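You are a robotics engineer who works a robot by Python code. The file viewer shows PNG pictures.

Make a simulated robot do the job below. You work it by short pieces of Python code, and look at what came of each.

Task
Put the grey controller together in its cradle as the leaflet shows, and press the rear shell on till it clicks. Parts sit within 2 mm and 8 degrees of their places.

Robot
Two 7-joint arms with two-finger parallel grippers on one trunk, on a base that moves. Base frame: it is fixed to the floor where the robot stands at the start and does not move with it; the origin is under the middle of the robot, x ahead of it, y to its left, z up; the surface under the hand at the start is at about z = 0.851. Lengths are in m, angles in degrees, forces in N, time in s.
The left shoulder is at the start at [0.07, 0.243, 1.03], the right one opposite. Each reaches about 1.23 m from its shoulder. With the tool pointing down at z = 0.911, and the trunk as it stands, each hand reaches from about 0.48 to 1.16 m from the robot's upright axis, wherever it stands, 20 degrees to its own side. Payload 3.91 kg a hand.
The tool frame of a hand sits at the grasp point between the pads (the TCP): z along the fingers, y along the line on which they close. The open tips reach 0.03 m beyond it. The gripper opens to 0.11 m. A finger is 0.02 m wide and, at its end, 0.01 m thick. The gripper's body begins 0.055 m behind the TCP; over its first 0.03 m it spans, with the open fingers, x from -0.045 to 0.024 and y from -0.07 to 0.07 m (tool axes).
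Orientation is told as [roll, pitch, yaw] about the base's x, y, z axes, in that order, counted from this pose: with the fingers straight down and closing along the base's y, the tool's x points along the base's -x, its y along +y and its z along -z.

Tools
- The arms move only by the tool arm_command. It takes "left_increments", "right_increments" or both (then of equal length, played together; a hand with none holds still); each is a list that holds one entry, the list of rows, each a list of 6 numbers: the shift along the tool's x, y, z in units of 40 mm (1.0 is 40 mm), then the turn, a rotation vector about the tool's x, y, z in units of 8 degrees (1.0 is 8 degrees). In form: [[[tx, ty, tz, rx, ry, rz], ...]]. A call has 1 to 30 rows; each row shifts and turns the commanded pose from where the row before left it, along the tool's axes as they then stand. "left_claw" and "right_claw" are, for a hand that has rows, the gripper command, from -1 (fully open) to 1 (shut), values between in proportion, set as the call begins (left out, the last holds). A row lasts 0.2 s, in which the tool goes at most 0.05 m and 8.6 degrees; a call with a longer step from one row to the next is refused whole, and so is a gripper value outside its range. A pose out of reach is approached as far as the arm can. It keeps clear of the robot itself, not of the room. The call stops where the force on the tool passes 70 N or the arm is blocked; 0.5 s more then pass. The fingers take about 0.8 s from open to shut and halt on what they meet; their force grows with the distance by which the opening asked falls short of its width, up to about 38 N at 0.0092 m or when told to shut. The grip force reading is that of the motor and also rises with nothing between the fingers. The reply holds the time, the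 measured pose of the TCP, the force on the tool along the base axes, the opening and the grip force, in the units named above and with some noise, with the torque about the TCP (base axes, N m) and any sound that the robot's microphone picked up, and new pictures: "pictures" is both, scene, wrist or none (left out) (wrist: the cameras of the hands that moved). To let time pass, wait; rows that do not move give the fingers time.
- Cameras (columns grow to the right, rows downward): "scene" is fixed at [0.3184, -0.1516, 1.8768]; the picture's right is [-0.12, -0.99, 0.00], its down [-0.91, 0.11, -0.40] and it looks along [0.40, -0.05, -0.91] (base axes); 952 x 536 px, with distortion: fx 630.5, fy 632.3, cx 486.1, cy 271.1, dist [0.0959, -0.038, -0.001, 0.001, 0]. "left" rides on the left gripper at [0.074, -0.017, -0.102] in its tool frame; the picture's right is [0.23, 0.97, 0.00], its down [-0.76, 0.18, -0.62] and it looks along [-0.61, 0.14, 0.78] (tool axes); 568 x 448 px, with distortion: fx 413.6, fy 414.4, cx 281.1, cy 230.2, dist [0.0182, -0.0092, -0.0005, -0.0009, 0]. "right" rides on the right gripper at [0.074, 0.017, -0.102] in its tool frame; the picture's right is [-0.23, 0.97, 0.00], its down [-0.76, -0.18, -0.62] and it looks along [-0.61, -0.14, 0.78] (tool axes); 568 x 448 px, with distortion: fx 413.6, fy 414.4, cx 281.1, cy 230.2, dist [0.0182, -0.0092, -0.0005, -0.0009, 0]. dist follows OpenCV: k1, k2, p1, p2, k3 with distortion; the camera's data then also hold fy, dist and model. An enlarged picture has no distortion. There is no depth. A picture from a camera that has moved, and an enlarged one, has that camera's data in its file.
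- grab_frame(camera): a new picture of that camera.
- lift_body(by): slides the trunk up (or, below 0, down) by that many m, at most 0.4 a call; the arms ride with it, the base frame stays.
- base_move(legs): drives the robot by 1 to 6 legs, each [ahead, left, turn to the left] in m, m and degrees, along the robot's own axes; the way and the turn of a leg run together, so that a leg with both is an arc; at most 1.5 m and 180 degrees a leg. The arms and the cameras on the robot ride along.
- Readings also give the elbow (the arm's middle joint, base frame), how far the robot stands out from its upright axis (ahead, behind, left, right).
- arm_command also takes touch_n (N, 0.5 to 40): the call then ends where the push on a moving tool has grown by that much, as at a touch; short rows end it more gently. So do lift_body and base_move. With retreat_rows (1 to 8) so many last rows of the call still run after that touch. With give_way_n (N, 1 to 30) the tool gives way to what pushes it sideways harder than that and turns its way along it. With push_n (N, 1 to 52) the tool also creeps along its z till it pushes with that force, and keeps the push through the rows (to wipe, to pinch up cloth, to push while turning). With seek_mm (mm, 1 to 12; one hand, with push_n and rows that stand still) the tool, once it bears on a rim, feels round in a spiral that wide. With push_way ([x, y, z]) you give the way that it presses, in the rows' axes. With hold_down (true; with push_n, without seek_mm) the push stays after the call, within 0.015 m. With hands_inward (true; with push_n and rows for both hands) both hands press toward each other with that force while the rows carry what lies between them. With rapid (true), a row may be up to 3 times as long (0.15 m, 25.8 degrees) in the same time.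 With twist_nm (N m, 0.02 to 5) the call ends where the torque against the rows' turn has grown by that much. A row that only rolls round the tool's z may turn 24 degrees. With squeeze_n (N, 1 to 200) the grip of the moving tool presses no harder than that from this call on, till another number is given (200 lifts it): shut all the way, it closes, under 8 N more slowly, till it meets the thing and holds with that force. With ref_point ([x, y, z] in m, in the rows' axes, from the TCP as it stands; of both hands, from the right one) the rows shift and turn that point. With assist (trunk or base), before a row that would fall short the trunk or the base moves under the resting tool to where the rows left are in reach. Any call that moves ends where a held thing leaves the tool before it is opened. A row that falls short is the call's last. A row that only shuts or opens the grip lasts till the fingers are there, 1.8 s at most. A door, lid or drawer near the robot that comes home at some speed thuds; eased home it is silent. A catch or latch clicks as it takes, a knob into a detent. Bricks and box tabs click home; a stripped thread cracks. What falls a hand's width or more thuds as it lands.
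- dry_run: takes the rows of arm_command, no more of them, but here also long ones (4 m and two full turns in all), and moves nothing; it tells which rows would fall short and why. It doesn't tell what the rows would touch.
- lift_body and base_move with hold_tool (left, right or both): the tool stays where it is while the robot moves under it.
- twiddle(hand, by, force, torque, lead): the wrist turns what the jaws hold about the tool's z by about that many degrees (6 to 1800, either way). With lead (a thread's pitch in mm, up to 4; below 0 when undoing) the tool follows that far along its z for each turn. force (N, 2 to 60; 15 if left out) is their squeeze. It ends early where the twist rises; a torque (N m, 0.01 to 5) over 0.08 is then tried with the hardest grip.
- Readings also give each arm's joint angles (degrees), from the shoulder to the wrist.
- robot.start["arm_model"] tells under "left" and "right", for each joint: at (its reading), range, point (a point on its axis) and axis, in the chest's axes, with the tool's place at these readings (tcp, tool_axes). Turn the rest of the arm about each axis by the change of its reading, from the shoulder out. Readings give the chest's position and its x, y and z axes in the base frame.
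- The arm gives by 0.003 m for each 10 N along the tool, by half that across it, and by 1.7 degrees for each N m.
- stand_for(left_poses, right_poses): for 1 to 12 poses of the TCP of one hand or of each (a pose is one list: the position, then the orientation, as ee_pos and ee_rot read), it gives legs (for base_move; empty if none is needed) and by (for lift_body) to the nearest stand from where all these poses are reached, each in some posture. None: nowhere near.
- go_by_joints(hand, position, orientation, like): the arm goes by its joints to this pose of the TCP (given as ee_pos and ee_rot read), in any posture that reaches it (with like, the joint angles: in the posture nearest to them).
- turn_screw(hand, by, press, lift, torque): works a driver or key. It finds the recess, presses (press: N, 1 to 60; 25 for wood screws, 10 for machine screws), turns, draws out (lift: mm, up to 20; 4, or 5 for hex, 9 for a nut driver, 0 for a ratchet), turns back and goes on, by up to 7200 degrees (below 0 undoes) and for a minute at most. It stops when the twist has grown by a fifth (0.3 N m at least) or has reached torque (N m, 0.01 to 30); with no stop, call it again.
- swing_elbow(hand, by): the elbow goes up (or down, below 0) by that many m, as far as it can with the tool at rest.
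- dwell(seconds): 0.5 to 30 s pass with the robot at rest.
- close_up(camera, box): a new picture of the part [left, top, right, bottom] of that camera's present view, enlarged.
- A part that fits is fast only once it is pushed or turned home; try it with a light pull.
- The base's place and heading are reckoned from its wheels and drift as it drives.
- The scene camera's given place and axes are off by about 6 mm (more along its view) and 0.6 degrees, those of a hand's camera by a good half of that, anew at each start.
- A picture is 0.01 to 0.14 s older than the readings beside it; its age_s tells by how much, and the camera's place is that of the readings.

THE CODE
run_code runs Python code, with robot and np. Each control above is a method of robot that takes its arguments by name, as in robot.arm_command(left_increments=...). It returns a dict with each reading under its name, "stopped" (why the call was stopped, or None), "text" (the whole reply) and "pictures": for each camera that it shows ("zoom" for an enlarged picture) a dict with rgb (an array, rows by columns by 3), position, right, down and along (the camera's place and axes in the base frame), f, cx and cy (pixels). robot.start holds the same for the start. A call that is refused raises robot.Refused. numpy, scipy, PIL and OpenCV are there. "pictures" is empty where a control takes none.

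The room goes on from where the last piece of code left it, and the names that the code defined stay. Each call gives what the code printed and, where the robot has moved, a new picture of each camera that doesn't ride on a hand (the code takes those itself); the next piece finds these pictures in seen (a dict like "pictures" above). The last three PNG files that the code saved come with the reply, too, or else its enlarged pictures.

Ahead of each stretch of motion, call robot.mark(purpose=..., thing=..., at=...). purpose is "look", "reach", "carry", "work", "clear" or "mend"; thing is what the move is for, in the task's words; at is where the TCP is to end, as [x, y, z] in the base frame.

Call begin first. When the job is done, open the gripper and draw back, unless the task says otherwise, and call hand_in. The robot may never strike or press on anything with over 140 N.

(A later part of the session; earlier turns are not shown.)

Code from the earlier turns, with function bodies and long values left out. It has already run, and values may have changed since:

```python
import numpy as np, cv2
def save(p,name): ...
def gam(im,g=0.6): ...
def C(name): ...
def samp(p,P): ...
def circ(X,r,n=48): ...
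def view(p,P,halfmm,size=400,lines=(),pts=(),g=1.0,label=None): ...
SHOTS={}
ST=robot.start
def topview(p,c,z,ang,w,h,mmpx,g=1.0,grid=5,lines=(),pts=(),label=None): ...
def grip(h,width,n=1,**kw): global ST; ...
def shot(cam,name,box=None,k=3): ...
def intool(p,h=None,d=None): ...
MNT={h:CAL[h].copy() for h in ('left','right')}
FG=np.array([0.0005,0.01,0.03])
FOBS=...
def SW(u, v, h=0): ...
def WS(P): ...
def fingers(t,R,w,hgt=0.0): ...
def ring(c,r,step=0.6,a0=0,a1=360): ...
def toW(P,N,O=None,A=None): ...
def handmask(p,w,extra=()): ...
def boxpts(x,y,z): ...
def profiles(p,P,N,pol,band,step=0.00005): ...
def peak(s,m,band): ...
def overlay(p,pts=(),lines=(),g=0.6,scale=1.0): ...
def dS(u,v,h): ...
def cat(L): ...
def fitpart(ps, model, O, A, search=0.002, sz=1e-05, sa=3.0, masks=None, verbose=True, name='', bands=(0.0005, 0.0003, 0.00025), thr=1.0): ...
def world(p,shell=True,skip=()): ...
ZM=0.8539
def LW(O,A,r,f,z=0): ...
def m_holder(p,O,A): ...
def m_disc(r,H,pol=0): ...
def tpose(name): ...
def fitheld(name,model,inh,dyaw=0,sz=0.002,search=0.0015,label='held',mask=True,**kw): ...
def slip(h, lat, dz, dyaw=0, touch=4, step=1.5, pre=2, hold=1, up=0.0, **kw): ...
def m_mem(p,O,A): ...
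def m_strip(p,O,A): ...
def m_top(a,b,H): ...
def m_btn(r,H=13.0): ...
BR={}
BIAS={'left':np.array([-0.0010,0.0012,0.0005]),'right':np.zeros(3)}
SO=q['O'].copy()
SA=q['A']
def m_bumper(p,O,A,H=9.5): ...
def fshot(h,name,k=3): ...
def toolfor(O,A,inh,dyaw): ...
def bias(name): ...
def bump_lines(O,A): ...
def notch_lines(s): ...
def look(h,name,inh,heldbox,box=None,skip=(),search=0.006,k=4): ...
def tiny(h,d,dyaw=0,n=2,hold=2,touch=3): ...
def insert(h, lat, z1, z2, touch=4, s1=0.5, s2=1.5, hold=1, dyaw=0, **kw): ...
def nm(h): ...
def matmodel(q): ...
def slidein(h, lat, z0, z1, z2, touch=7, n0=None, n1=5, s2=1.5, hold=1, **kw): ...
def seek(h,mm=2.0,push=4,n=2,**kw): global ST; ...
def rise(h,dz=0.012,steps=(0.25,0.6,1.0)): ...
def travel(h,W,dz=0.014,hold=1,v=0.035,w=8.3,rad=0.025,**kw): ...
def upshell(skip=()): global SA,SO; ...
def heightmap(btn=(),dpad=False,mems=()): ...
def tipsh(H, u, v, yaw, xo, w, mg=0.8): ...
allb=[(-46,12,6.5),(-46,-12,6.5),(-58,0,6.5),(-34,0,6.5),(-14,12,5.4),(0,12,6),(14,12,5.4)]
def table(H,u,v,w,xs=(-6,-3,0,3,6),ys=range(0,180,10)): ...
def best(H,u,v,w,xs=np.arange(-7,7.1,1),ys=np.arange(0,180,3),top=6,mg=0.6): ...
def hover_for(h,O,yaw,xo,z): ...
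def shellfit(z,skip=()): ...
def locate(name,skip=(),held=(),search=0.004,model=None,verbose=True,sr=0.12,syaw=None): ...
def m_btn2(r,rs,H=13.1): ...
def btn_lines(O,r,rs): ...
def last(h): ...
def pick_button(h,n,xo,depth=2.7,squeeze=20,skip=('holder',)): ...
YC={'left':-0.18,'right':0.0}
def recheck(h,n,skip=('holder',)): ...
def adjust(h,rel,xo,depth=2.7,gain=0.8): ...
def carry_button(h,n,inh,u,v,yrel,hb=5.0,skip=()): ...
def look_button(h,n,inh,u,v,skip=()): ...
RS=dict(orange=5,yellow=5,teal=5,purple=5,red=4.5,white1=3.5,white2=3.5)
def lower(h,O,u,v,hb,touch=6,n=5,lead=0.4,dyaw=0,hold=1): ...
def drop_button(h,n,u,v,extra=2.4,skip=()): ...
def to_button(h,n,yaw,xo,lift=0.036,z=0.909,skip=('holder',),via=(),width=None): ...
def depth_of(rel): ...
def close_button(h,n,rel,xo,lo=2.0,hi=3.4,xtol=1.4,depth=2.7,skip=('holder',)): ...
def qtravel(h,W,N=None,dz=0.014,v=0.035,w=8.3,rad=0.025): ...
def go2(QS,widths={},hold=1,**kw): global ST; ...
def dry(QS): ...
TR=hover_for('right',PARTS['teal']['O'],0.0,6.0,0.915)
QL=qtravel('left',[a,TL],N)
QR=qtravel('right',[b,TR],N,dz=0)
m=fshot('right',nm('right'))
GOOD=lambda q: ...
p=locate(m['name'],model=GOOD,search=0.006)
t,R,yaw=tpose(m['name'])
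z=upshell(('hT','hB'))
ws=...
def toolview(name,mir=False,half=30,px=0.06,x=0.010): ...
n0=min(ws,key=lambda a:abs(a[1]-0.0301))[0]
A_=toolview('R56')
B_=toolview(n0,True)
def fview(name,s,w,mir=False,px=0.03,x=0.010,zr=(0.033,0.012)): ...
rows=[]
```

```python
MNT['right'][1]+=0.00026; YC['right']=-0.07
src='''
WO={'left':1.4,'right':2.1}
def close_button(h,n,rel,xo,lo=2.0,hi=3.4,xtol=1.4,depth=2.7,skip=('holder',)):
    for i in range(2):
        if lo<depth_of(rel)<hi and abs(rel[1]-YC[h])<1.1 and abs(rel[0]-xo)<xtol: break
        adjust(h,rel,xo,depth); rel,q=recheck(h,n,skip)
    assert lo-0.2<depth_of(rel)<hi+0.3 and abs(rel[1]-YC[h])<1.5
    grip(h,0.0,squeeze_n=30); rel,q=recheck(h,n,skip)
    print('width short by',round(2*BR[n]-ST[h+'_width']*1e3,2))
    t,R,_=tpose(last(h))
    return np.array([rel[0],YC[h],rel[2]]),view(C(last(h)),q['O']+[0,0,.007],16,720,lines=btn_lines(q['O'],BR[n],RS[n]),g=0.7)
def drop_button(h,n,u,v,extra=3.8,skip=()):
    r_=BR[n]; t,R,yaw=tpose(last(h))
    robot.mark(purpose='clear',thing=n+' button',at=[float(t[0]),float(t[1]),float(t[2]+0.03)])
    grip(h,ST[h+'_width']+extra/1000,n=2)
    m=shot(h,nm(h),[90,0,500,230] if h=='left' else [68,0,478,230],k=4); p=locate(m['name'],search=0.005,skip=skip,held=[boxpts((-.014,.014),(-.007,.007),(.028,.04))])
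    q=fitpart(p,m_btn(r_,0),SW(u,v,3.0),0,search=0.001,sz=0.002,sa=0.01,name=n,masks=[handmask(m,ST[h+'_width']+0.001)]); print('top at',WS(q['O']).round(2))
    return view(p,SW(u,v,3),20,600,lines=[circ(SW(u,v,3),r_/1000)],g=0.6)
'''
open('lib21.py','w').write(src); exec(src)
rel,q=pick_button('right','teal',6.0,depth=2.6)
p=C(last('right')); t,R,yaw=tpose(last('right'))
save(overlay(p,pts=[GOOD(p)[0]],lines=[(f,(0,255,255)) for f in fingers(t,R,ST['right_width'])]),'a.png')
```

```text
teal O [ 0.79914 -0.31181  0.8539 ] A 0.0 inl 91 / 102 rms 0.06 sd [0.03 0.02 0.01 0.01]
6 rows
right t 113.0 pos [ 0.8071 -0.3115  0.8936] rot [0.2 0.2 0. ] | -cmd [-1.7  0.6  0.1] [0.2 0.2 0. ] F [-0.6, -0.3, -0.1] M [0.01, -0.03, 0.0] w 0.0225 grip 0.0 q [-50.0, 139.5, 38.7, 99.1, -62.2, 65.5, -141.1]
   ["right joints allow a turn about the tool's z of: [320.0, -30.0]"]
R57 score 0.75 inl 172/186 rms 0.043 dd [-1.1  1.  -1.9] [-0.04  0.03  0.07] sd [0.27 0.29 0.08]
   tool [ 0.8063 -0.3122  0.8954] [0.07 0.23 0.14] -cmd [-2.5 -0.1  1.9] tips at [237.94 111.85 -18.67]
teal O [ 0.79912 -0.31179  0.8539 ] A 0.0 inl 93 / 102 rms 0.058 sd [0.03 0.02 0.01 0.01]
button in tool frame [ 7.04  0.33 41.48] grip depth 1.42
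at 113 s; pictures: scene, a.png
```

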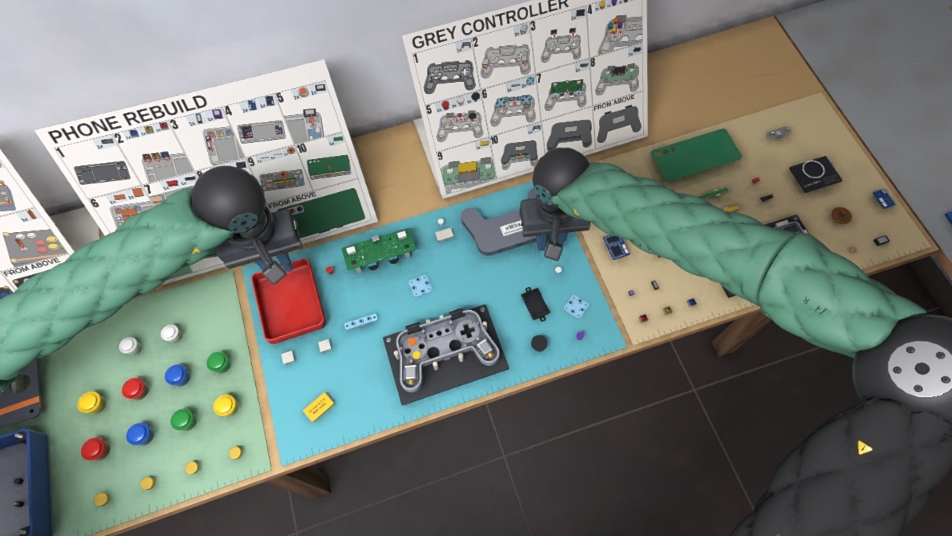

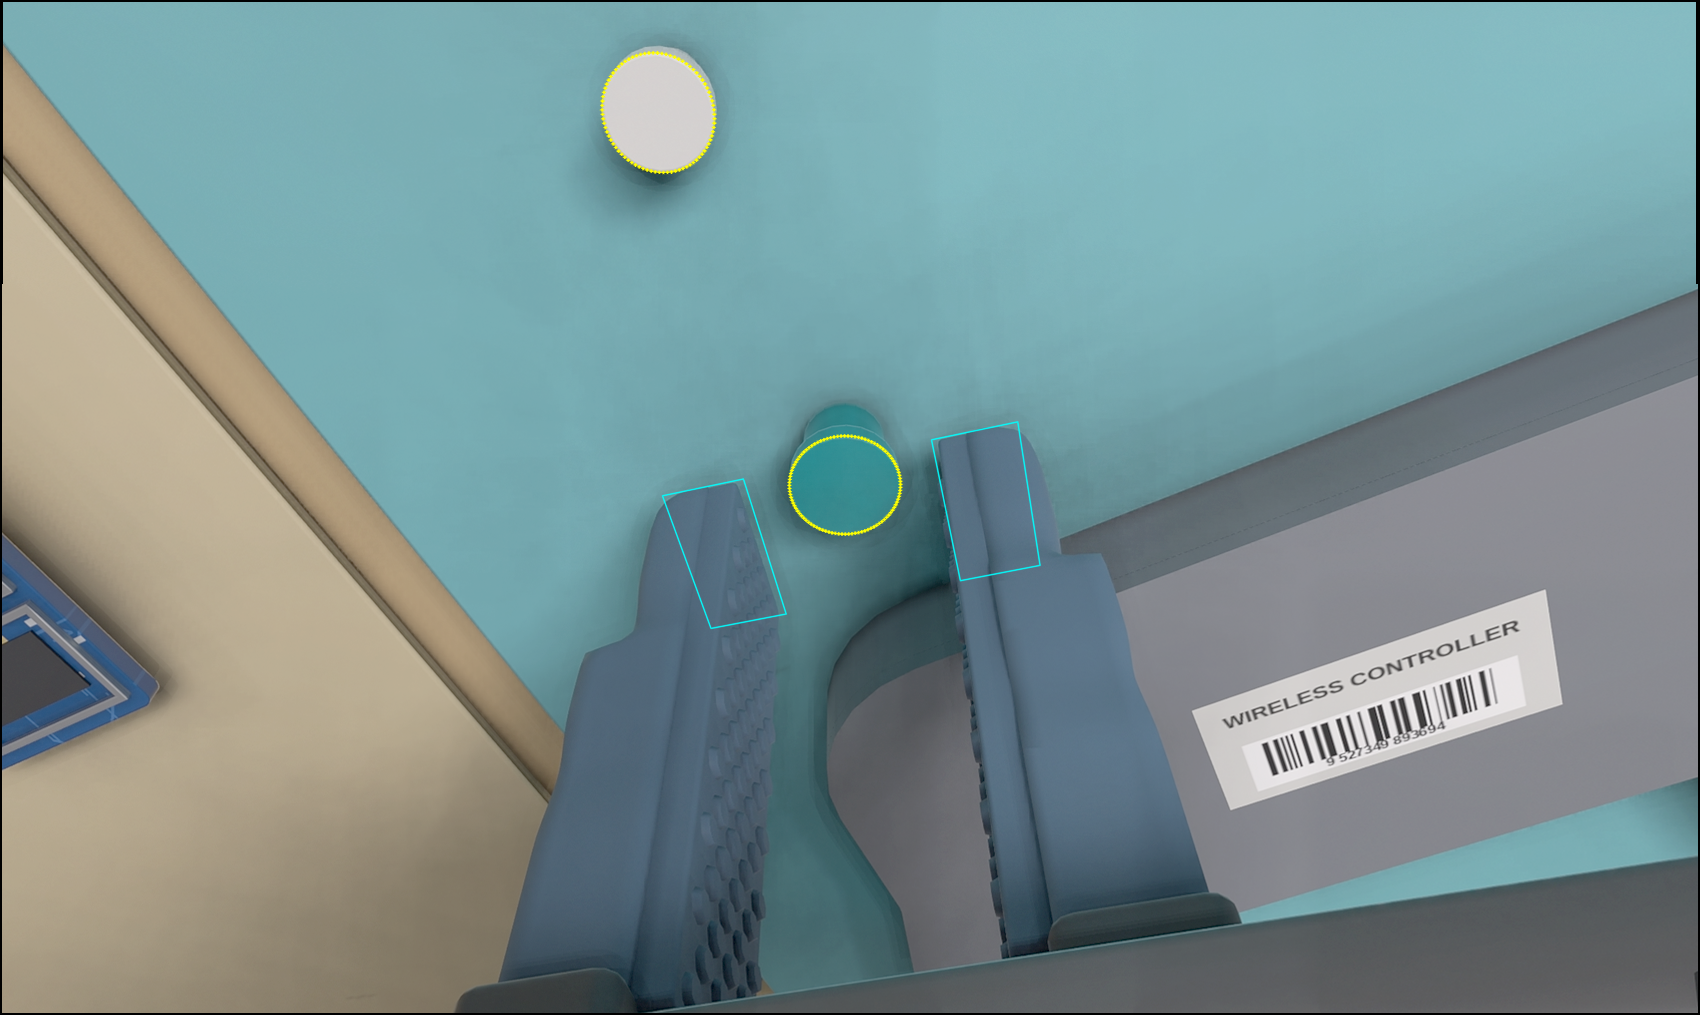

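```python
INH,im0=close_button('right','teal',rel,6.3,depth=2.8)
print(INH); save(im0,'a.png')
```

```text
2 rows
right t 113.6 pos [ 0.8061 -0.3126  0.8923] rot [0.2 0.2 0.1] | -cmd [-2.1 -0.8 -0.1] [0.2 0.2 0.1] F [0.5, 0.3, -0.1] M [-0.01, 0.02, 0.01] w 0.0225 grip 0.1 q [-50.1, 139.4, 38.7, 99.2, -62.3, 65.3, -141.0]
   ["right joints allow a turn about the tool's z of: [320.0, -30.0]"]
R58 score 0.82 inl 84/84 rms 0.016 dd [-0.7  0.3 -2.3] [-0.  0. -0.] sd [0.27 0.3  0.32]
   tool [ 0.8055 -0.3124  0.8938] [0.08 0.31 0.07] -cmd [-2.7 -0.6  1.4] tips at [237.98 110.96 -20.23]
teal O [ 0.79918 -0.31182  0.8539 ] A 0.0 inl 95 / 102 rms 0.054 sd [0.02 0.02 0.01 0.01]
button in tool frame [ 6.1   0.53 39.93] grip depth 2.97
right t 114.9 pos [ 0.8042 -0.3124  0.8934] rot [ 0.2 -0.3  0.2] | -cmd [-4.  -0.6  1. ] [ 0.2 -0.3  0.2] F [-0.2, 0.1, 0.4] M [0.0, 0.01, -0.01] w 0.0118 grip 24.0 q [-49.9, 139.3, 38.6, 99.5, -62.5, 65.0, -140.9]
   ["right joints allow a turn about the tool's z of: [320.0, -30.0]"]
R59 score 0.83 inl 84/84 rms 0.018 dd [-0.3  0.3 -0.8] [-0.  0. -0.] sd [0.27 0.3  0.32]
   tool [ 0.8047 -0.3127  0.8942] [0.21 -0.12 0.12] -cmd [-3.5 -0.9  1.8] tips at [238.06 110.37 -19.87]
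teal O [ 0.79987 -0.31264  0.8539 ] A 0.0 inl 32 / 56 rms 0.068 sd [0.03 0.07 0.01 0.01]
button in tool frame [ 4.93 -0.11 40.25] grip depth 2.65
width short by 1.2
[ 4.93444206 -0.07       40.25225801]
at 115 s; pictures: scene, a.png
```

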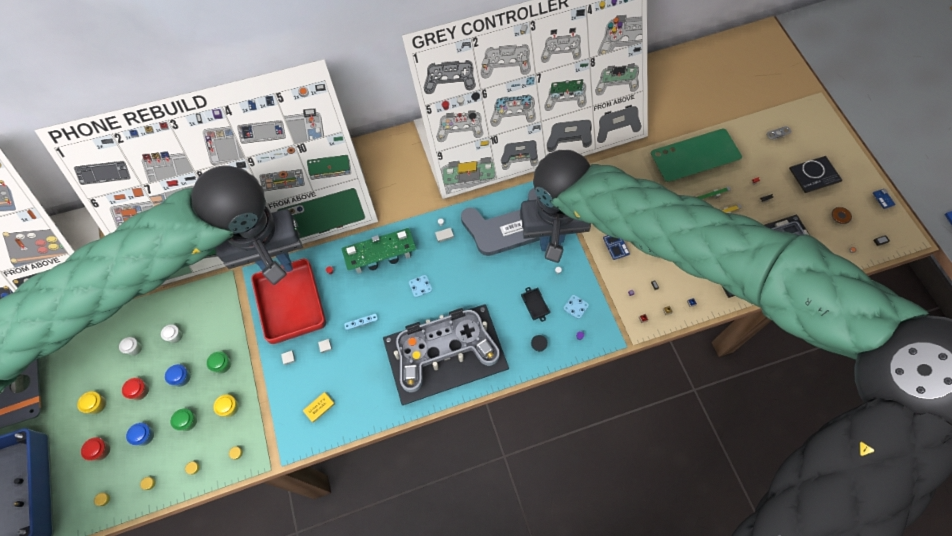

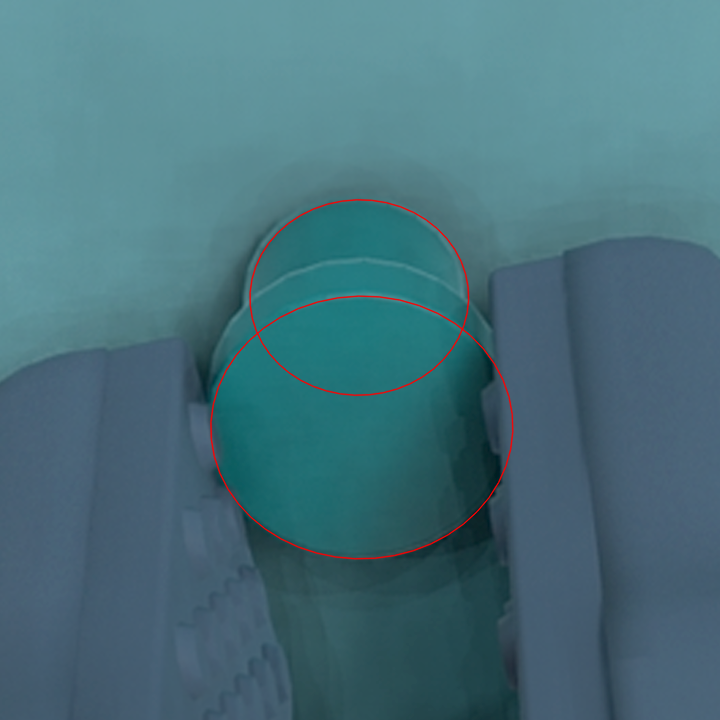

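```python
src='''
def arcm(p,O,r,z,th,step=0.2):
    P,N=toW(*ring((0,0,z),r,step),O,0); D=p['position']-P; k=(D*N).sum(1)>th*np.linalg.norm(D[:,:2],axis=1); return P[k],N[k],np.zeros(k.sum())
BM=dict(fl=10.4,st=1.4)
def m_btn3(r,rs):
    def f(p,O,A): return cat([arcm(p,O,r,13.1,-2),arcm(p,O,r,BM['fl'],0.25),arcm(p,O,rs,BM['st'],0.2)])
    return f
'''
open('lib22.py','w').write(src); exec(src)
for s_,O_ in (('R57',[0.79912,-0.31179,ZM]),('R58',[0.79918,-0.31182,ZM])):
    p=C(s_); O_=np.array(O_)
    for r_,z_,th in ((6.5,10.4,0.3),(5,1.4,0.3)):
        P,N,pol=arcm(p,O_,r_,z_,th,0.5); s,m_=profiles(p,P,N,pol,0.0009); o,st=peak(s,m_,0.0007); print(s_,r_,(o*1e3).round(2),st.round(0))
```

```text
R57 6.5 [-0.6  -0.67 -0.18 -0.17 -0.13 -0.14 -0.16 -0.15 -0.15  0.06  0.06  0.1
  0.08  0.07  0.1   0.09  0.08  0.09  0.11  0.08  0.08  0.12  0.09 -0.16
 -0.12  0.22  0.06  0.07  0.08  0.06  0.04] [ 9.  8.  8. 10. 10. 15. 12. 13. 11. 15. 15. 15. 17. 16. 18. 17. 17. 17.
 16. 18. 17. 14. 14. 13. 12. 20. 28. 22. 18. 21. 23.]
R57 5 [-0.21 -0.24 -0.26 -0.25 -0.27 -0.27 -0.24 -0.27 -0.24 -0.23 -0.23 -0.12
 -0.2  -0.15 -0.14 -0.22 -0.17 -0.19 -0.2  -0.16 -0.19 -0.18  0.31  0.29] [ 7. 10. 11. 11. 12. 12. 11. 12. 12.  9. 10. 11. 10. 10. 11. 11. 10. 12.
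 11. 11. 11. 11. 10. 10.]
R58 6.5 [-0.    0.06  0.04  0.05 -0.12 -0.13 -0.14 -0.14 -0.12 -0.15  0.09  0.14
  0.1   0.1   0.13  0.12  0.1   0.12  0.14  0.11  0.1   0.14  0.11 -0.14
 -0.11  0.29  0.08  0.08  0.1   0.07  0.06] [17. 13. 11. 10.  9. 14. 14. 13. 12. 15. 17. 15. 18. 16. 15. 16. 17. 18.
 17. 17. 18. 14. 14. 14. 13. 20. 30. 28. 19. 24. 28.]
R58 5 [-0.17 -0.23 -0.24 -0.19 -0.25 -0.24 -0.21 -0.24 -0.22 -0.19 -0.14 -0.07
 -0.05 -0.15 -0.05 -0.19 -0.13 -0.17 -0.17 -0.14 -0.17 -0.17 -0.12  0.4 ] [ 6.  9. 11. 10. 12. 14. 10. 12. 11.  9.  9. 10.  9. 10. 11. 10. 10. 11.
 12. 11. 12. 12.  8. 12.]
at 115 s; pictures: none, as the robot has not moved
```

```python
src='''
def tplane(name,c,z,half,px=0.04):
    q=intool(SHOTS[name]); g=np.arange(-half,half+px/2,px); X,Y=np.meshgrid(c[0]-g,c[1]+g,indexing='ij'); v,ok=samp(q,np.stack([X,Y,np.full(X.shape,z)],-1)/1000); return v
def hp(v):
    v=255*(np.clip(v,0,255)/255)**0.6; v=v.astype(np.float32); return cv2.GaussianBlur(v,(0,0),2)-cv2.GaussianBlur(v,(0,0),14)
def btnshift(n0,rel0,n1,z1,r,rs,px=0.04,rng=2.5):
    # template: the visible arc of the stem foot
    h0=rs+1.0; a=tplane(n0,rel0,rel0[2]-1.4,h0,px); b=tplane(n1,rel0,z1-1.4,h0+rng,px)
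    g=np.arange(-h0,h0+px/2,px); X,Y=np.meshgrid(-g,g,indexing='ij'); rr=np.hypot(X,Y); mk=((np.abs(rr-rs)<0.8)&(X>0.15*rs)).astype(np.float32)
    sc=cv2.matchTemplate(hp(b),hp(a),cv2.TM_CCORR_NORMED,mask=np.dstack([mk]*3)); sc[~np.isfinite(sc)]=0; i,j=np.unravel_index(sc.argmax(),sc.shape); c=(np.array(sc.shape)-1)/2
    return np.array([rel0[0]-(i-c[0])*px,rel0[1]+(j-c[1])*px,z1]),sc.max()
'''
open('lib23.py','w').write(src); exec(src)
print(btnshift('R57',[7.04,0.33,41.48],'R58',39.93,6.5,5)); print(btnshift('R58',[6.1,0.53,39.93],'R59',40.25,6.5,5));print(btnshift('R57',[7.04,0.33,41.48],'R59',40.25,6.5,5))
```

```text
(array([ 6.14,  0.55, 39.93]), np.float32(0.95301473))
(array([ 5.04, -0.29, 40.25]), np.float32(0.8805471))
(array([ 5.1 , -0.25, 40.25]), np.float32(0.84218925))
at 115 s; pictures: none, as the robot has not moved
```

```python
INH=np.array([5.05,-0.27,40.25]); SK=('hT','hB')
O,yaw,im=carry_button('right','teal',INH,-58,0,-90,hb=8,skip=SK)
save(im,'a.png'); save(overlay(C(last('right')),pts=[SHOTS[last('right')]['E']],scale=0.8),'b.png')
```

```text
16 rows
right t 118.9 pos [ 0.6324 -0.0495  0.9327] rot [ -0.1   0.2 -77.3] | -cmd [-2.7  3.1  1.3] [-0.1  0.2 -0.1] F [-0.2, -0.4, -0.1] M [-0.03, -0.03, 0.0] w 0.0118 grip 24.2 q [-58.9, 146.3, 66.0, 119.2, -70.1, 73.2, -25.6]
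   ["right joints allow a turn about the tool's z of: [190.0, -140.0]"]
R60 score 0.66 inl 498/522 rms 0.053 dd [-2.5  1.1 -0.1] [-0.04 -0.03 -0.03] sd [0.2  0.15 0.05]
   tool [ 0.6315 -0.0521  0.934 ] [-0.09 0.15 -77.23] -cmd [-3.6  0.4  2.6] tips at [-54.32  -1.08  19.97]
   part at [-59.4   -1.37   9.54] yaw-SA -90.01
at 119 s; pictures: scene, a.png, b.png
```

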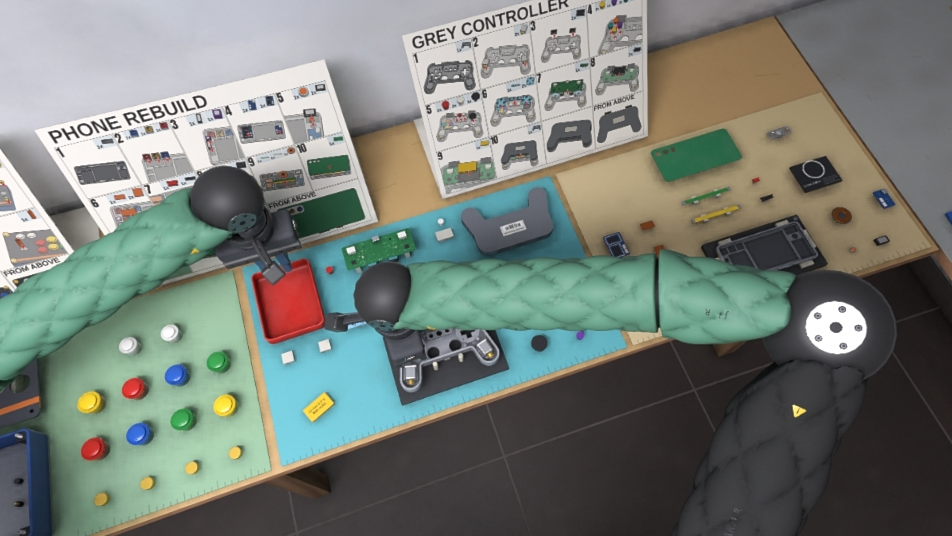

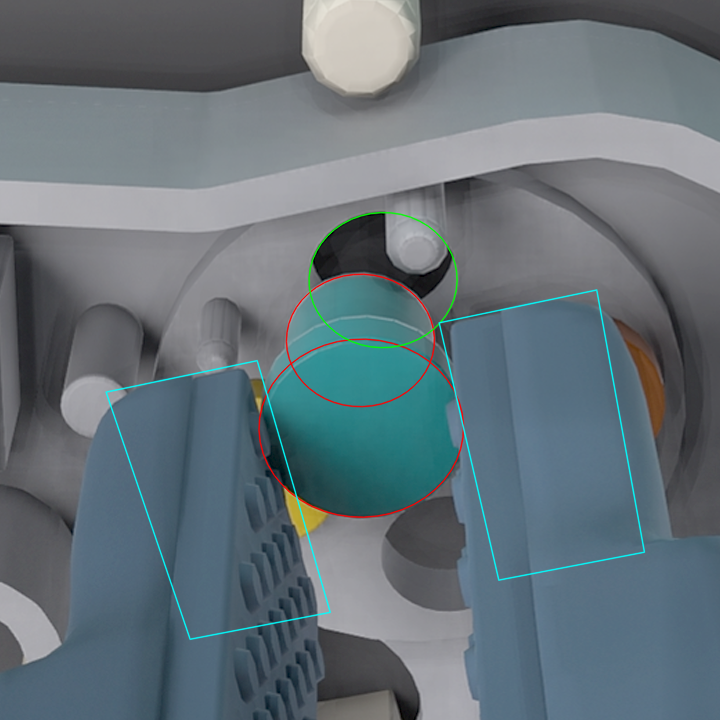

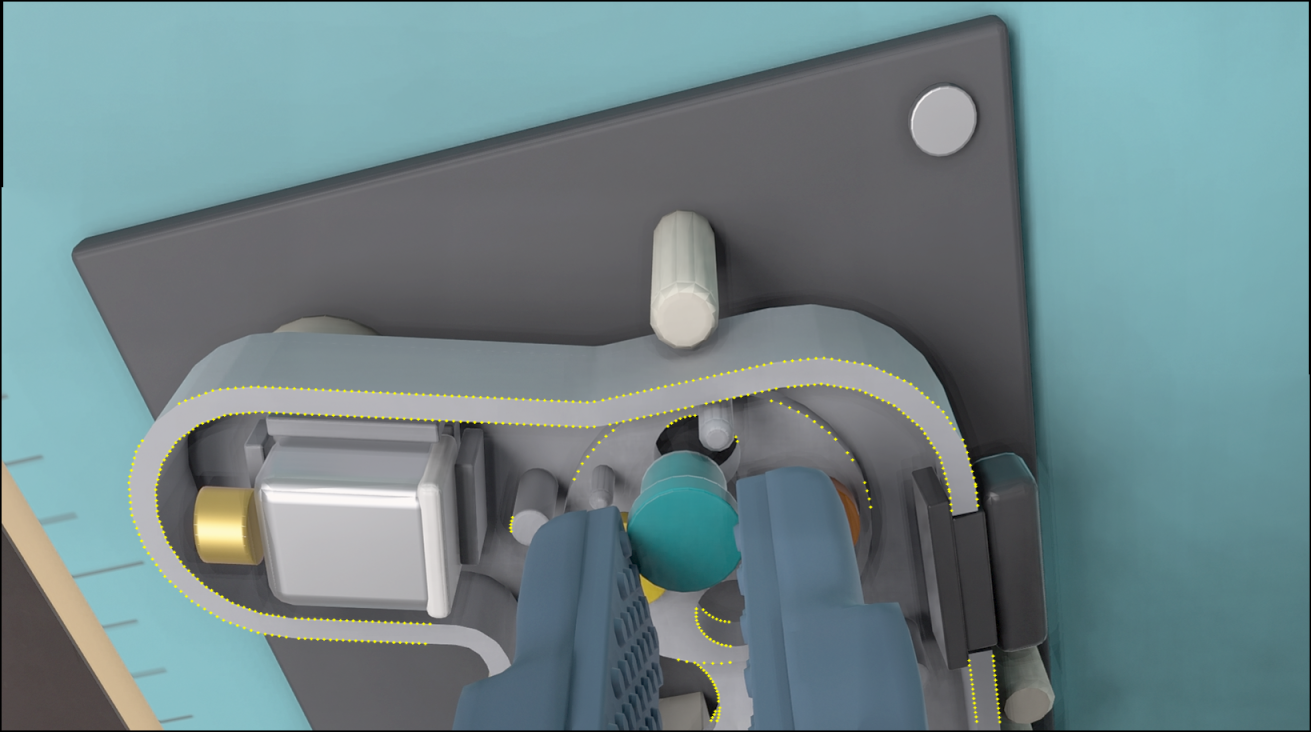

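```python
lower('right',O,-58.15,-0.15,0.8)
O,yaw,im=look_button('right','teal',INH,-58,0,SK); save(im,'a.png')
```

```text
6 rows
right t 120.2 pos [ 0.6351 -0.053   0.9238] rot [ -0.1   0.2 -77.3] | -cmd [-1.5  0.5  1.1] [-0.1  0.2 -0.1] F [-0.3, 0.1, -0.7] M [-0.01, -0.01, 0.0] w 0.0118 grip 24.1 q [-59.3, 146.3, 65.3, 119.1, -70.7, 72.5, -25.7]
   ["right joints allow a turn about the tool's z of: [190.0, -140.0]"]
R61 score 0.68 inl 471/479 rms 0.054 dd [-1.4  1.  -1.7] [-0.02 -0.03  0.07] sd [0.23 0.14 0.06]
   tool [ 0.6337 -0.0538  0.9252] [-0.06 0.12 -77.19] -cmd [-2.9 -0.3  2.5] tips at [-52.14   0.72  11.17]
   part at [-57.21   0.44   0.74] yaw-SA -89.96
at 120 s; pictures: scene, a.png
```

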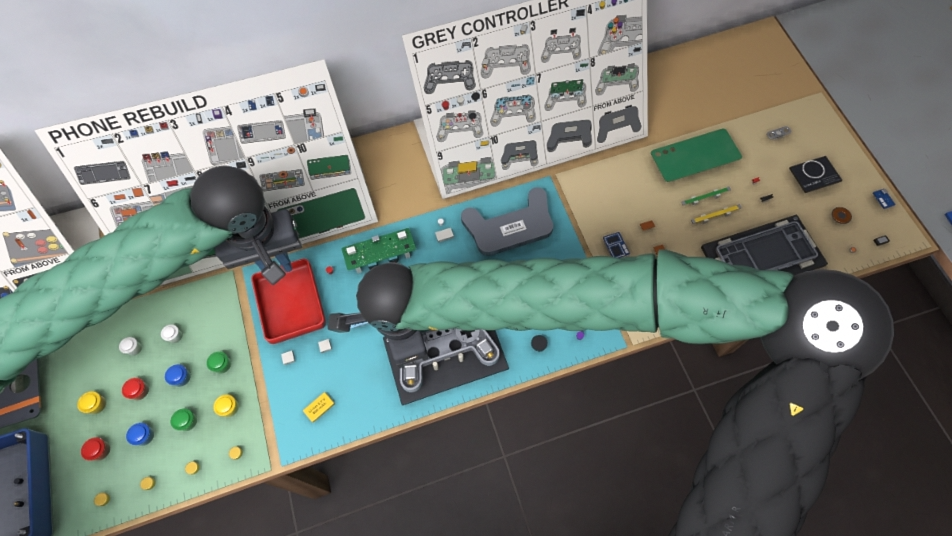

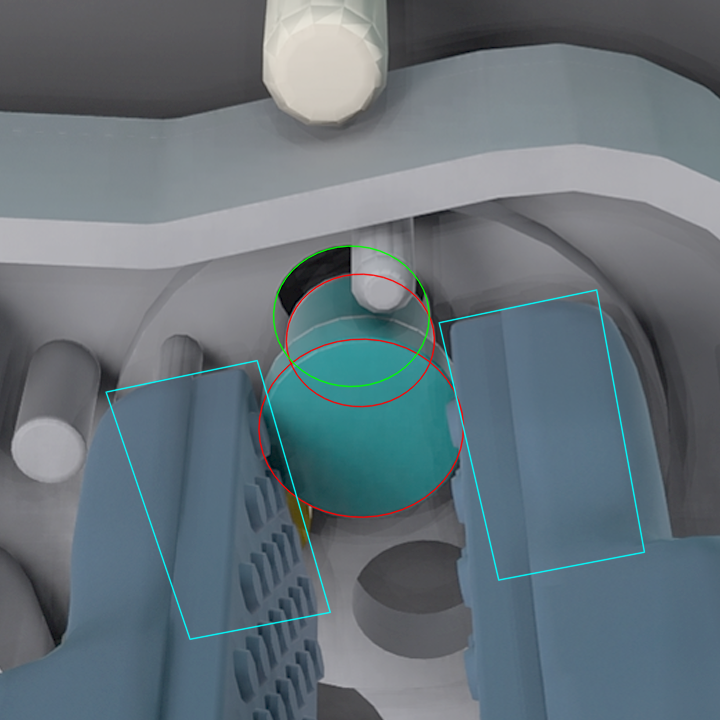

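```python
d=dS(-0.38,-0.2,0)*1e3
insert('right',d,1.5,1.5,touch=6,s1=.6,s2=.75)
O,yaw,im=look_button('right','teal',INH,-58,0,SK); save(im,'a.png')
```

```text
8 rows
right t 122.0 pos [ 0.6338 -0.053   0.9192] rot [ -0.1   0.2 -77.3] | -cmd [-2.5  0.2 -0.5] [-0.1  0.2 -0.1] F [-0.2, 0.0, 0.2] M [0.03, -0.02, -0.01] w 0.0118 grip 24.0 q [-59.5, 146.4, 65.1, 119.3, -71.0, 72.2, -25.6]
   ["right joints allow a turn about the tool's z of: [190.0, -140.0]"]
R62 score 0.67 inl 453/463 rms 0.054 dd [-1.5  1.  -0.4] [-0.01 -0.06 -0.03] sd [0.24 0.13 0.06]
   tool [ 0.6331 -0.0538  0.9214] [-0.07 0.16 -77.19] -cmd [-3.3 -0.6  1.8] tips at [-52.36   0.1    7.42]
   part at [-57.44  -0.19  -3.02] yaw-SA -89.97
at 122 s; pictures: scene, a.png
```

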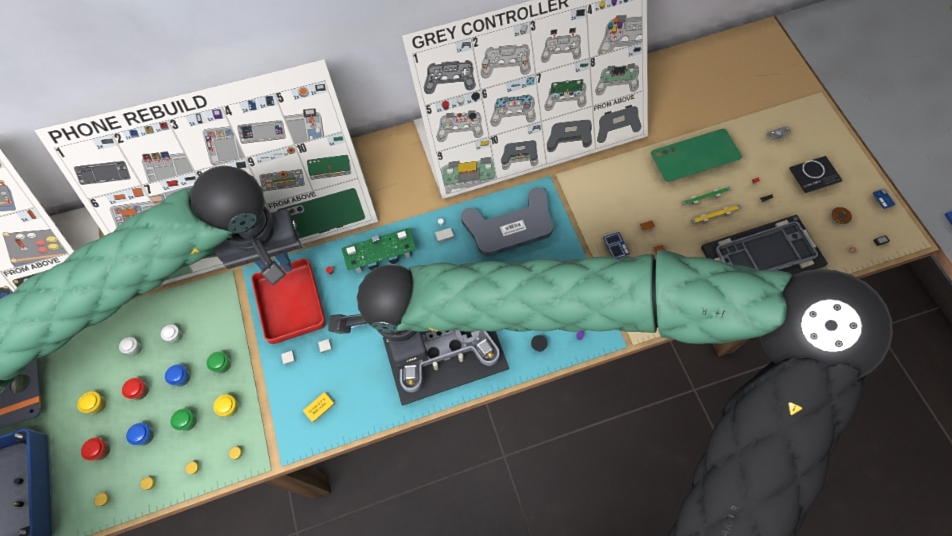

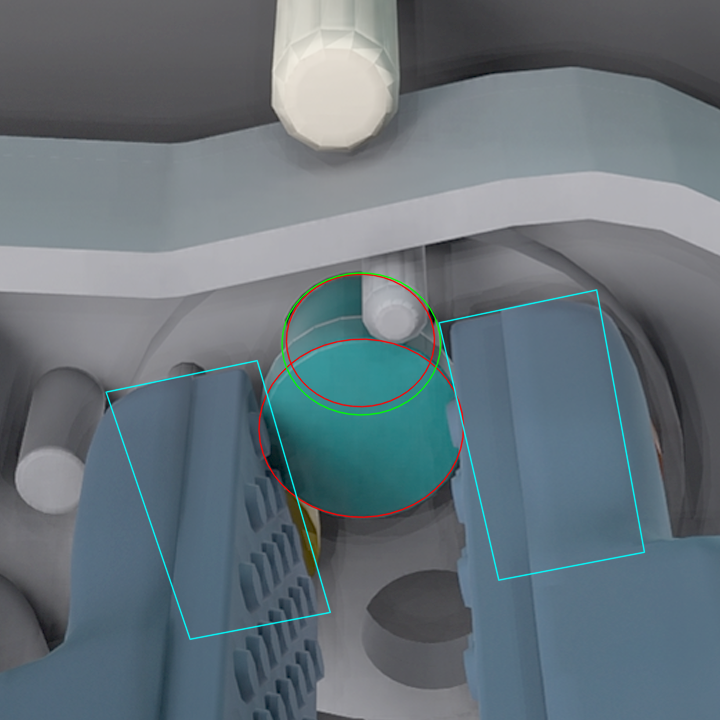

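```python
im=drop_button('right','teal',-58,0,extra=3.5,skip=SK+('hL',)); save(im,'a.png')
```

```text
right t 123.1 pos [ 0.6336 -0.0517  0.9212] rot [ -0.3   0.1 -77.2] | -cmd [-2.7  1.5  1.5] [-0.3  0.1  0. ] F [-0.4, -0.5, 0.4] M [-0.02, -0.01, 0.0] w 0.0156 grip 0.0 q [-59.5, 146.5, 65.1, 119.1, -70.8, 72.3, -25.6]
   ["right joints allow a turn about the tool's z of: [190.0, -140.0]"]
R63 score 0.66 inl 388/400 rms 0.051 dd [-1.4  0.8 -0.5] [-0.05 -0.02 -0.19] sd [0.28 0.14 0.07]
   tool [ 0.633  -0.0533  0.9214] [-0.36 0.10 -77.41] -cmd [-3.4 -0.1  1.8] tips at [-52.8   -0.06   7.4 ]
teal O [ 0.63159 -0.04856  0.88594] A 0.0 inl 89 / 102 rms 0.048 sd [0.02 0.19 0.34 0.01]
top at [-57.7   -0.15   1.72]
at 123 s; pictures: scene, a.png
```

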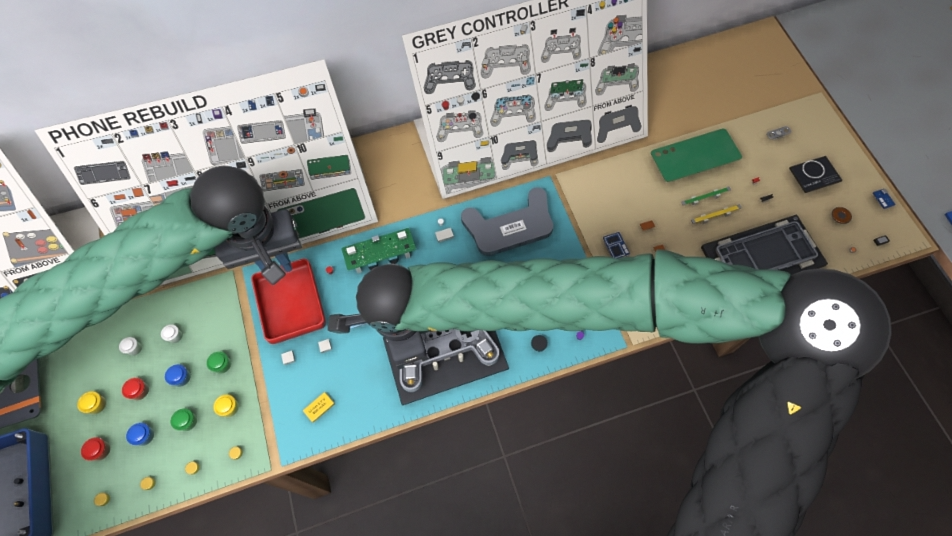

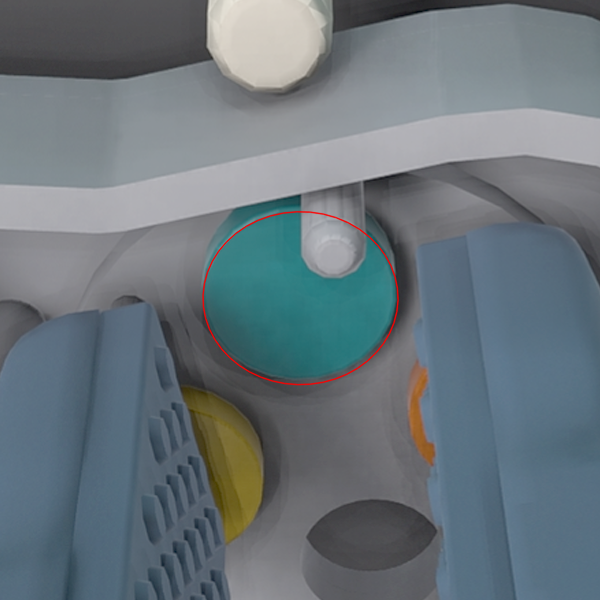

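```python
H=heightmap(allb[:3])
for xo in (-6,-5,-4,-3,-2,0,2,4): print(xo,' '.join('%4.1f'%tipsh(H,-34,0,y,xo,13,1.0) for y in range(-90,41,5)))
print('  ',' '.join('%4d'%y for y in range(-90,41,5)))
H=heightmap(allb[:4])
for u_ in (-14,14):
  print('u',u_)
  for xo in (-6.5,-5,-3,0,3,5,6.5): print('%4.1f'%xo,' '.join('%4.1f'%tipsh(H,u_,12,y,xo,10.8,0.8) for y in range(-150,51,10)))
print('    ',' '.join('%4d'%y for y in range(-150,51,10)))
```

```text
-6  7.3  7.3  7.3  7.3  7.3  7.3  7.3  3.0  9.4 12.6  3.0  3.0  3.0  3.0  3.0  3.0  3.0  3.0  3.0  3.0  3.0  3.0  3.0  3.0 12.5 12.5 12.5
-5  7.3  7.3  7.3  7.3  7.3  7.3  7.3  7.3  6.4  3.0  3.0  3.0  3.0  3.0  3.0  3.0  3.0  3.0  3.0  3.0  3.0  3.0  3.0 12.5 12.5 12.5 12.5
-4  7.3  7.3  7.3  7.3  7.3  7.3  7.3  7.3  7.3  3.0  3.0  3.0  3.0  3.0  3.0  3.0  3.0  3.0  3.0  3.0  3.0  3.0 12.5 12.5 12.5 12.5 12.5
-3  7.3  7.3  7.3  7.3  7.3  7.3  7.3  7.3  7.3  7.3  7.3  3.0  3.0  3.0  3.0  3.0  3.0  3.0  3.0  3.0  3.0 12.5 12.5 12.5 12.5 12.5 12.5
-2 12.5  7.3  7.3  7.3  7.3  7.3  7.3  7.3  7.3  7.3  7.3  7.3  7.3  3.0  3.0  3.0  3.0  3.0  3.0  3.0 12.5 12.5 12.5 12.5 12.5 12.5 12.5
0 12.5 12.5 12.5  7.3  7.3  7.3  7.3  7.3  7.3  7.3  7.3  7.3  7.3  7.3  7.3  7.3  3.0  3.0 12.5 12.5 12.5 12.5 12.5 12.5 12.5 12.5 12.5
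2 12.5 12.5 12.5 12.5 12.5 12.5  7.3  7.3  7.3  7.3  7.3  7.3  7.3  7.3  7.3 12.5 12.5 12.5 12.5 12.5 12.5 12.5 12.5 12.5 12.5 12.5 12.5
4 12.5 12.5 12.5 12.5 12.5 12.5 12.5 12.5 12.5  7.3  7.3  7.3 12.5 12.5 12.5 12.5 12.5 12.5 12.5 12.5 12.5 12.5 12.5 12.5 12.5 12.5 12.5
    -90  -85  -80  -75  -70  -65  -60  -55  -50  -45  -40  -35  -30  -25  -20  -15  -10   -5    0    5   10   15   20   25   30   35   40
u -14
-6.5 12.5 12.5 12.5 12.5 12.5 12.5  9.1 12.5 12.5 12.5 12.5 12.5 12.5 12.5 12.5 12.5 12.5 12.5 12.5  0.3  0.0
-5.0 12.5 12.5 12.5 12.5 12.5 12.5  9.1 12.5 12.5 12.5 12.5 12.5 12.5 12.5 12.5 12.5 12.5 12.5 12.5 12.5  3.0
-3.0 12.5 12.5 12.5 12.5 12.5 12.5  9.1 12.5 12.5 12.5 12.5 12.5 12.5 12.5 12.5 12.5 12.5 12.5 12.5 12.5 12.5
 0.0 12.5 12.5 12.5 12.5 12.5 12.5  7.9 12.5 12.5 12.5 12.5 12.5 12.5 12.5 12.5 12.5 12.5 12.5 12.5 12.5 12.5
 3.0 12.5 12.5 12.5 12.5 10.0 10.0  7.9 10.0 10.0 12.5 12.5 12.5 12.5 12.5 12.5 12.5 12.5 12.5 12.5 12.5 12.5
 5.0 12.5 12.5  3.0  6.7  9.4  7.9  3.0 10.0 10.0 10.0 10.0 12.5 12.5 12.5 12.5 12.5 12.5 12.5 12.5 12.5 12.5
 6.5 12.5  0.3  0.0  1.7  5.9  6.2  3.0 10.0 10.0 10.0 10.0 10.0 12.5 12.5 12.5 12.5 12.5 12.5 12.5 12.5 12.5
u 14
-6.5 12.5 10.0 10.0 10.0 10.0 10.0  3.0  6.2  5.9  1.7  0.0  0.0 12.5 12.5 12.5 12.5 12.5 12.5 12.5 12.5 12.5
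-5.0 12.5 12.5 10.0 10.0 10.0 10.0  3.0  7.9  9.4  6.7  0.0 12.5 12.5 12.5 12.5 12.5 12.5 12.5 12.5 12.5 12.5
-3.0 12.5 12.5 12.5 12.5 10.0 10.0  7.9 10.0 10.0 12.5 12.5 12.5 12.5 12.5 12.5 12.5 12.5 12.5 12.5 12.5 12.5
 0.0 12.5 12.5 12.5 12.5 12.5 12.5  7.9 12.5 12.5 12.5 12.5 12.5 12.5 12.5 12.5 12.5 12.5 12.5 12.5 12.5 12.5
 3.0 12.5 12.5 12.5 12.5 12.5 12.5  9.1 12.5 12.5 12.5 12.5 12.5 12.5 12.5 12.5 12.5 12.5 12.5 12.5 12.5 12.5
 5.0 12.5 12.5 12.5 12.5 12.5 12.5  9.1 12.5 12.5 12.5 12.5 12.5 12.5 12.5 12.5 12.5 12.5 12.5 12.5 12.5 10.0
 6.5 12.5 12.5 12.5 12.5 12.5 12.5  9.1 12.5 12.5 12.5 12.5 12.5 12.5 12.5 12.5 12.5 12.5 12.5 12.5 10.0 10.0
     -150 -140 -130 -120 -110 -100  -90  -80  -70  -60  -50  -40  -30  -20  -10    0   10   20   30   40   50
at 123 s; pictures: none, as the robot has not moved
```

```python
BIAS['right']=np.array([-0.003,-0.0005,0.0018]); YC['right']=-0.2; SK=('hT','hB','hL')
m=to_button('right','purple',-25.0,-3.0,width=0.0156)
p=C(m['name']); t,R,yaw=tpose(m['name'])
save(overlay(p,pts=[GOOD(p)[0]],lines=[(f,(0,255,255)) for f in fingers(t,R,ST['right_width'])]),'a.png')
```

```text
15 rows
right t 127.3 pos [ 0.6291 -0.3337  0.9071] rot [ -0.1   0.3 -24.9] | -cmd [-3.2  2.4 -0.1] [-0.1  0.3  0.1] F [0.4, 1.0, 0.2] M [0.02, 0.02, -0.01] w 0.0156 grip 0.3 q [-48.1, 118.8, 49.0, 123.0, -75.8, 77.5, -101.7]
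   ["right joints allow a turn about the tool's z of: [290.0, -70.0]"]
R64 score 0.74 inl 215/270 rms 0.053 dd [-1.9  0.5 -0.7] [ 0.14 -0.13 -0.05] sd [0.27 0.3  0.1 ]
   tool [ 0.6294 -0.3346  0.9082] [0.12 0.22 -25.14] -cmd [-2.9  1.5  1. ] tips at [220.62 -65.61  -5.86]
at 127 s; pictures: scene, a.png
```

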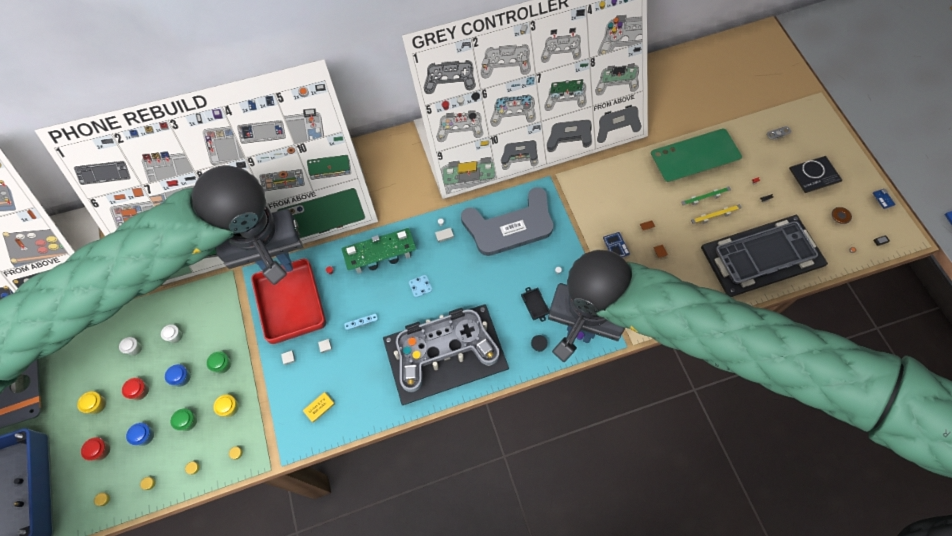

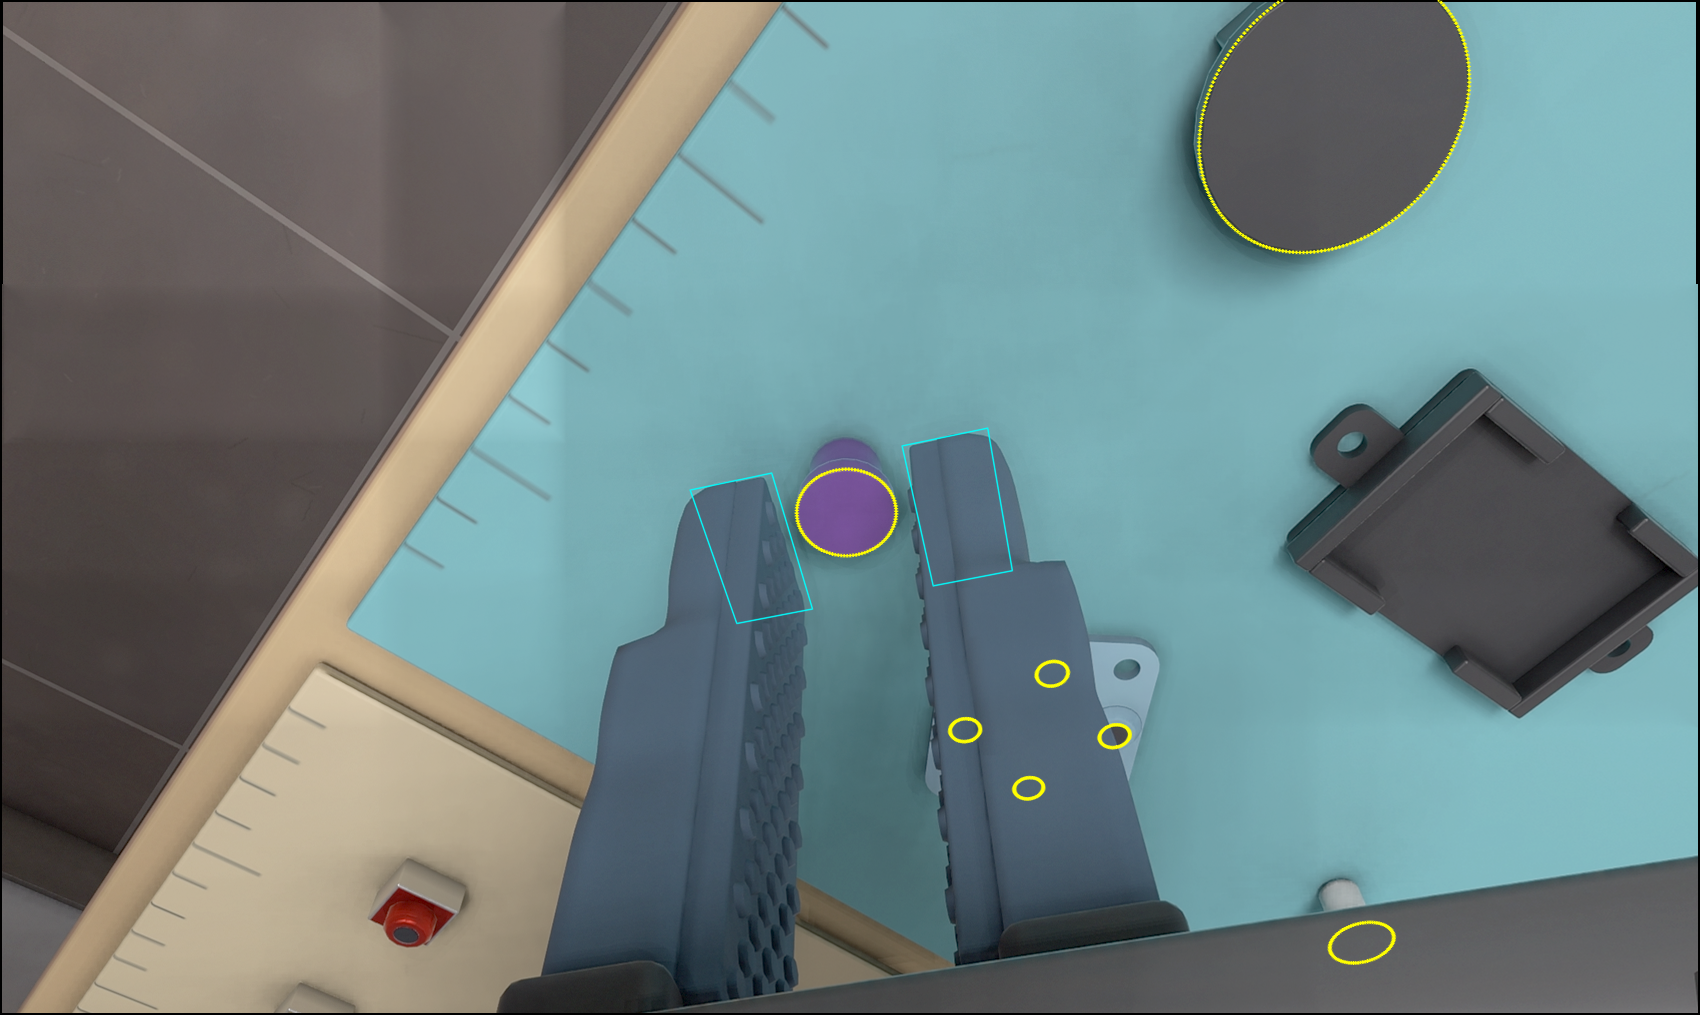

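```python
rel,q=pick_button('right','purple',-3.0,depth=3.1); n_open=last('right'); rel_open=rel.copy()
p=C(last('right')); t,R,yaw=tpose(last('right'))
save(overlay(p,pts=[GOOD(p)[0]],lines=[(f,(0,255,255)) for f in fingers(t,R,ST['right_width'])],scale=0.6),'b.png')
INH,im0=close_button('right','purple',rel,-3.0,depth=2.9,hi=4.2,xtol=1.8)
print(INH,btnshift(n_open,rel_open,last('right'),INH[2],6.5,5)); save(im0,'a.png')
```

```text
purple O [ 0.63203 -0.33786  0.8539 ] A 0.0 inl 91 / 102 rms 0.044 sd [0.02 0.02 0.01 0.01]
6 rows
right t 128.7 pos [ 0.6284 -0.3348  0.8949] rot [  0.    0.4 -24.9] | -cmd [-3.9  3.1  2.2] [0.  0.4 0.1] F [0.7, 0.4, 1.0] M [0.0, -0.01, 0.0] w 0.0219 grip 0.0 q [-48.9, 118.8, 48.3, 123.1, -76.7, 76.4, -101.6]
   ["right joints allow a turn about the tool's z of: [290.0, -70.0]"]
R65 score 0.71 inl 241/294 rms 0.053 dd [-2.   0.9 -1.3] [ 0.19 -0.15 -0.06] sd [0.19 0.2  0.06]
   tool [ 0.6297 -0.3356  0.8946] [0.19 0.31 -25.11] -cmd [-2.6  2.3  1.9] tips at [221.62 -65.51 -19.44]
purple O [ 0.63203 -0.33785  0.8539 ] A 0.0 inl 99 / 102 rms 0.047 sd [0.02 0.02 0.01 0.01]
button in tool frame [-3.27 -1.22 40.67] grip depth 2.23
right t 129.5 pos [ 0.6285 -0.3349  0.8949] rot [  0.2   0.1 -25. ] | -cmd [-3.8  3.   2.2] [0.2 0.1 0. ] F [0.5, 1.6, 0.2] M [0.02, 0.01, -0.01] w 0.0117 grip 29.3 q [-48.8, 118.7, 48.2, 123.2, -76.9, 76.2, -101.6]
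   ["right joints allow a turn about the tool's z of: [290.0, -70.0]"]
R66 score 0.81 inl 147/189 rms 0.052 dd [-2.5  0.7 -1.6] [-0.05 -0.09  0.07] sd [0.24 0.29 0.22]
   tool [ 0.6295 -0.3357  0.8959] [0.14 -0.05 -24.93] -cmd [-2.8  2.2  3.2] tips at [221.8  -65.61 -18.14]
purple O [ 0.6314  -0.33671  0.8539 ] A 0.0 inl 37 / 51 rms 0.047 sd [0.04 0.05 0.01 0.01]
button in tool frame [-2.11 -0.24 41.99] grip depth 0.91
width short by 1.3
[-2.10938841 -0.2        41.9878185 ] (array([-2.01009656, -0.11925105, 41.9878185 ]), np.float32(0.7055868))
at 130 s; pictures: scene, b.png, a.png
```

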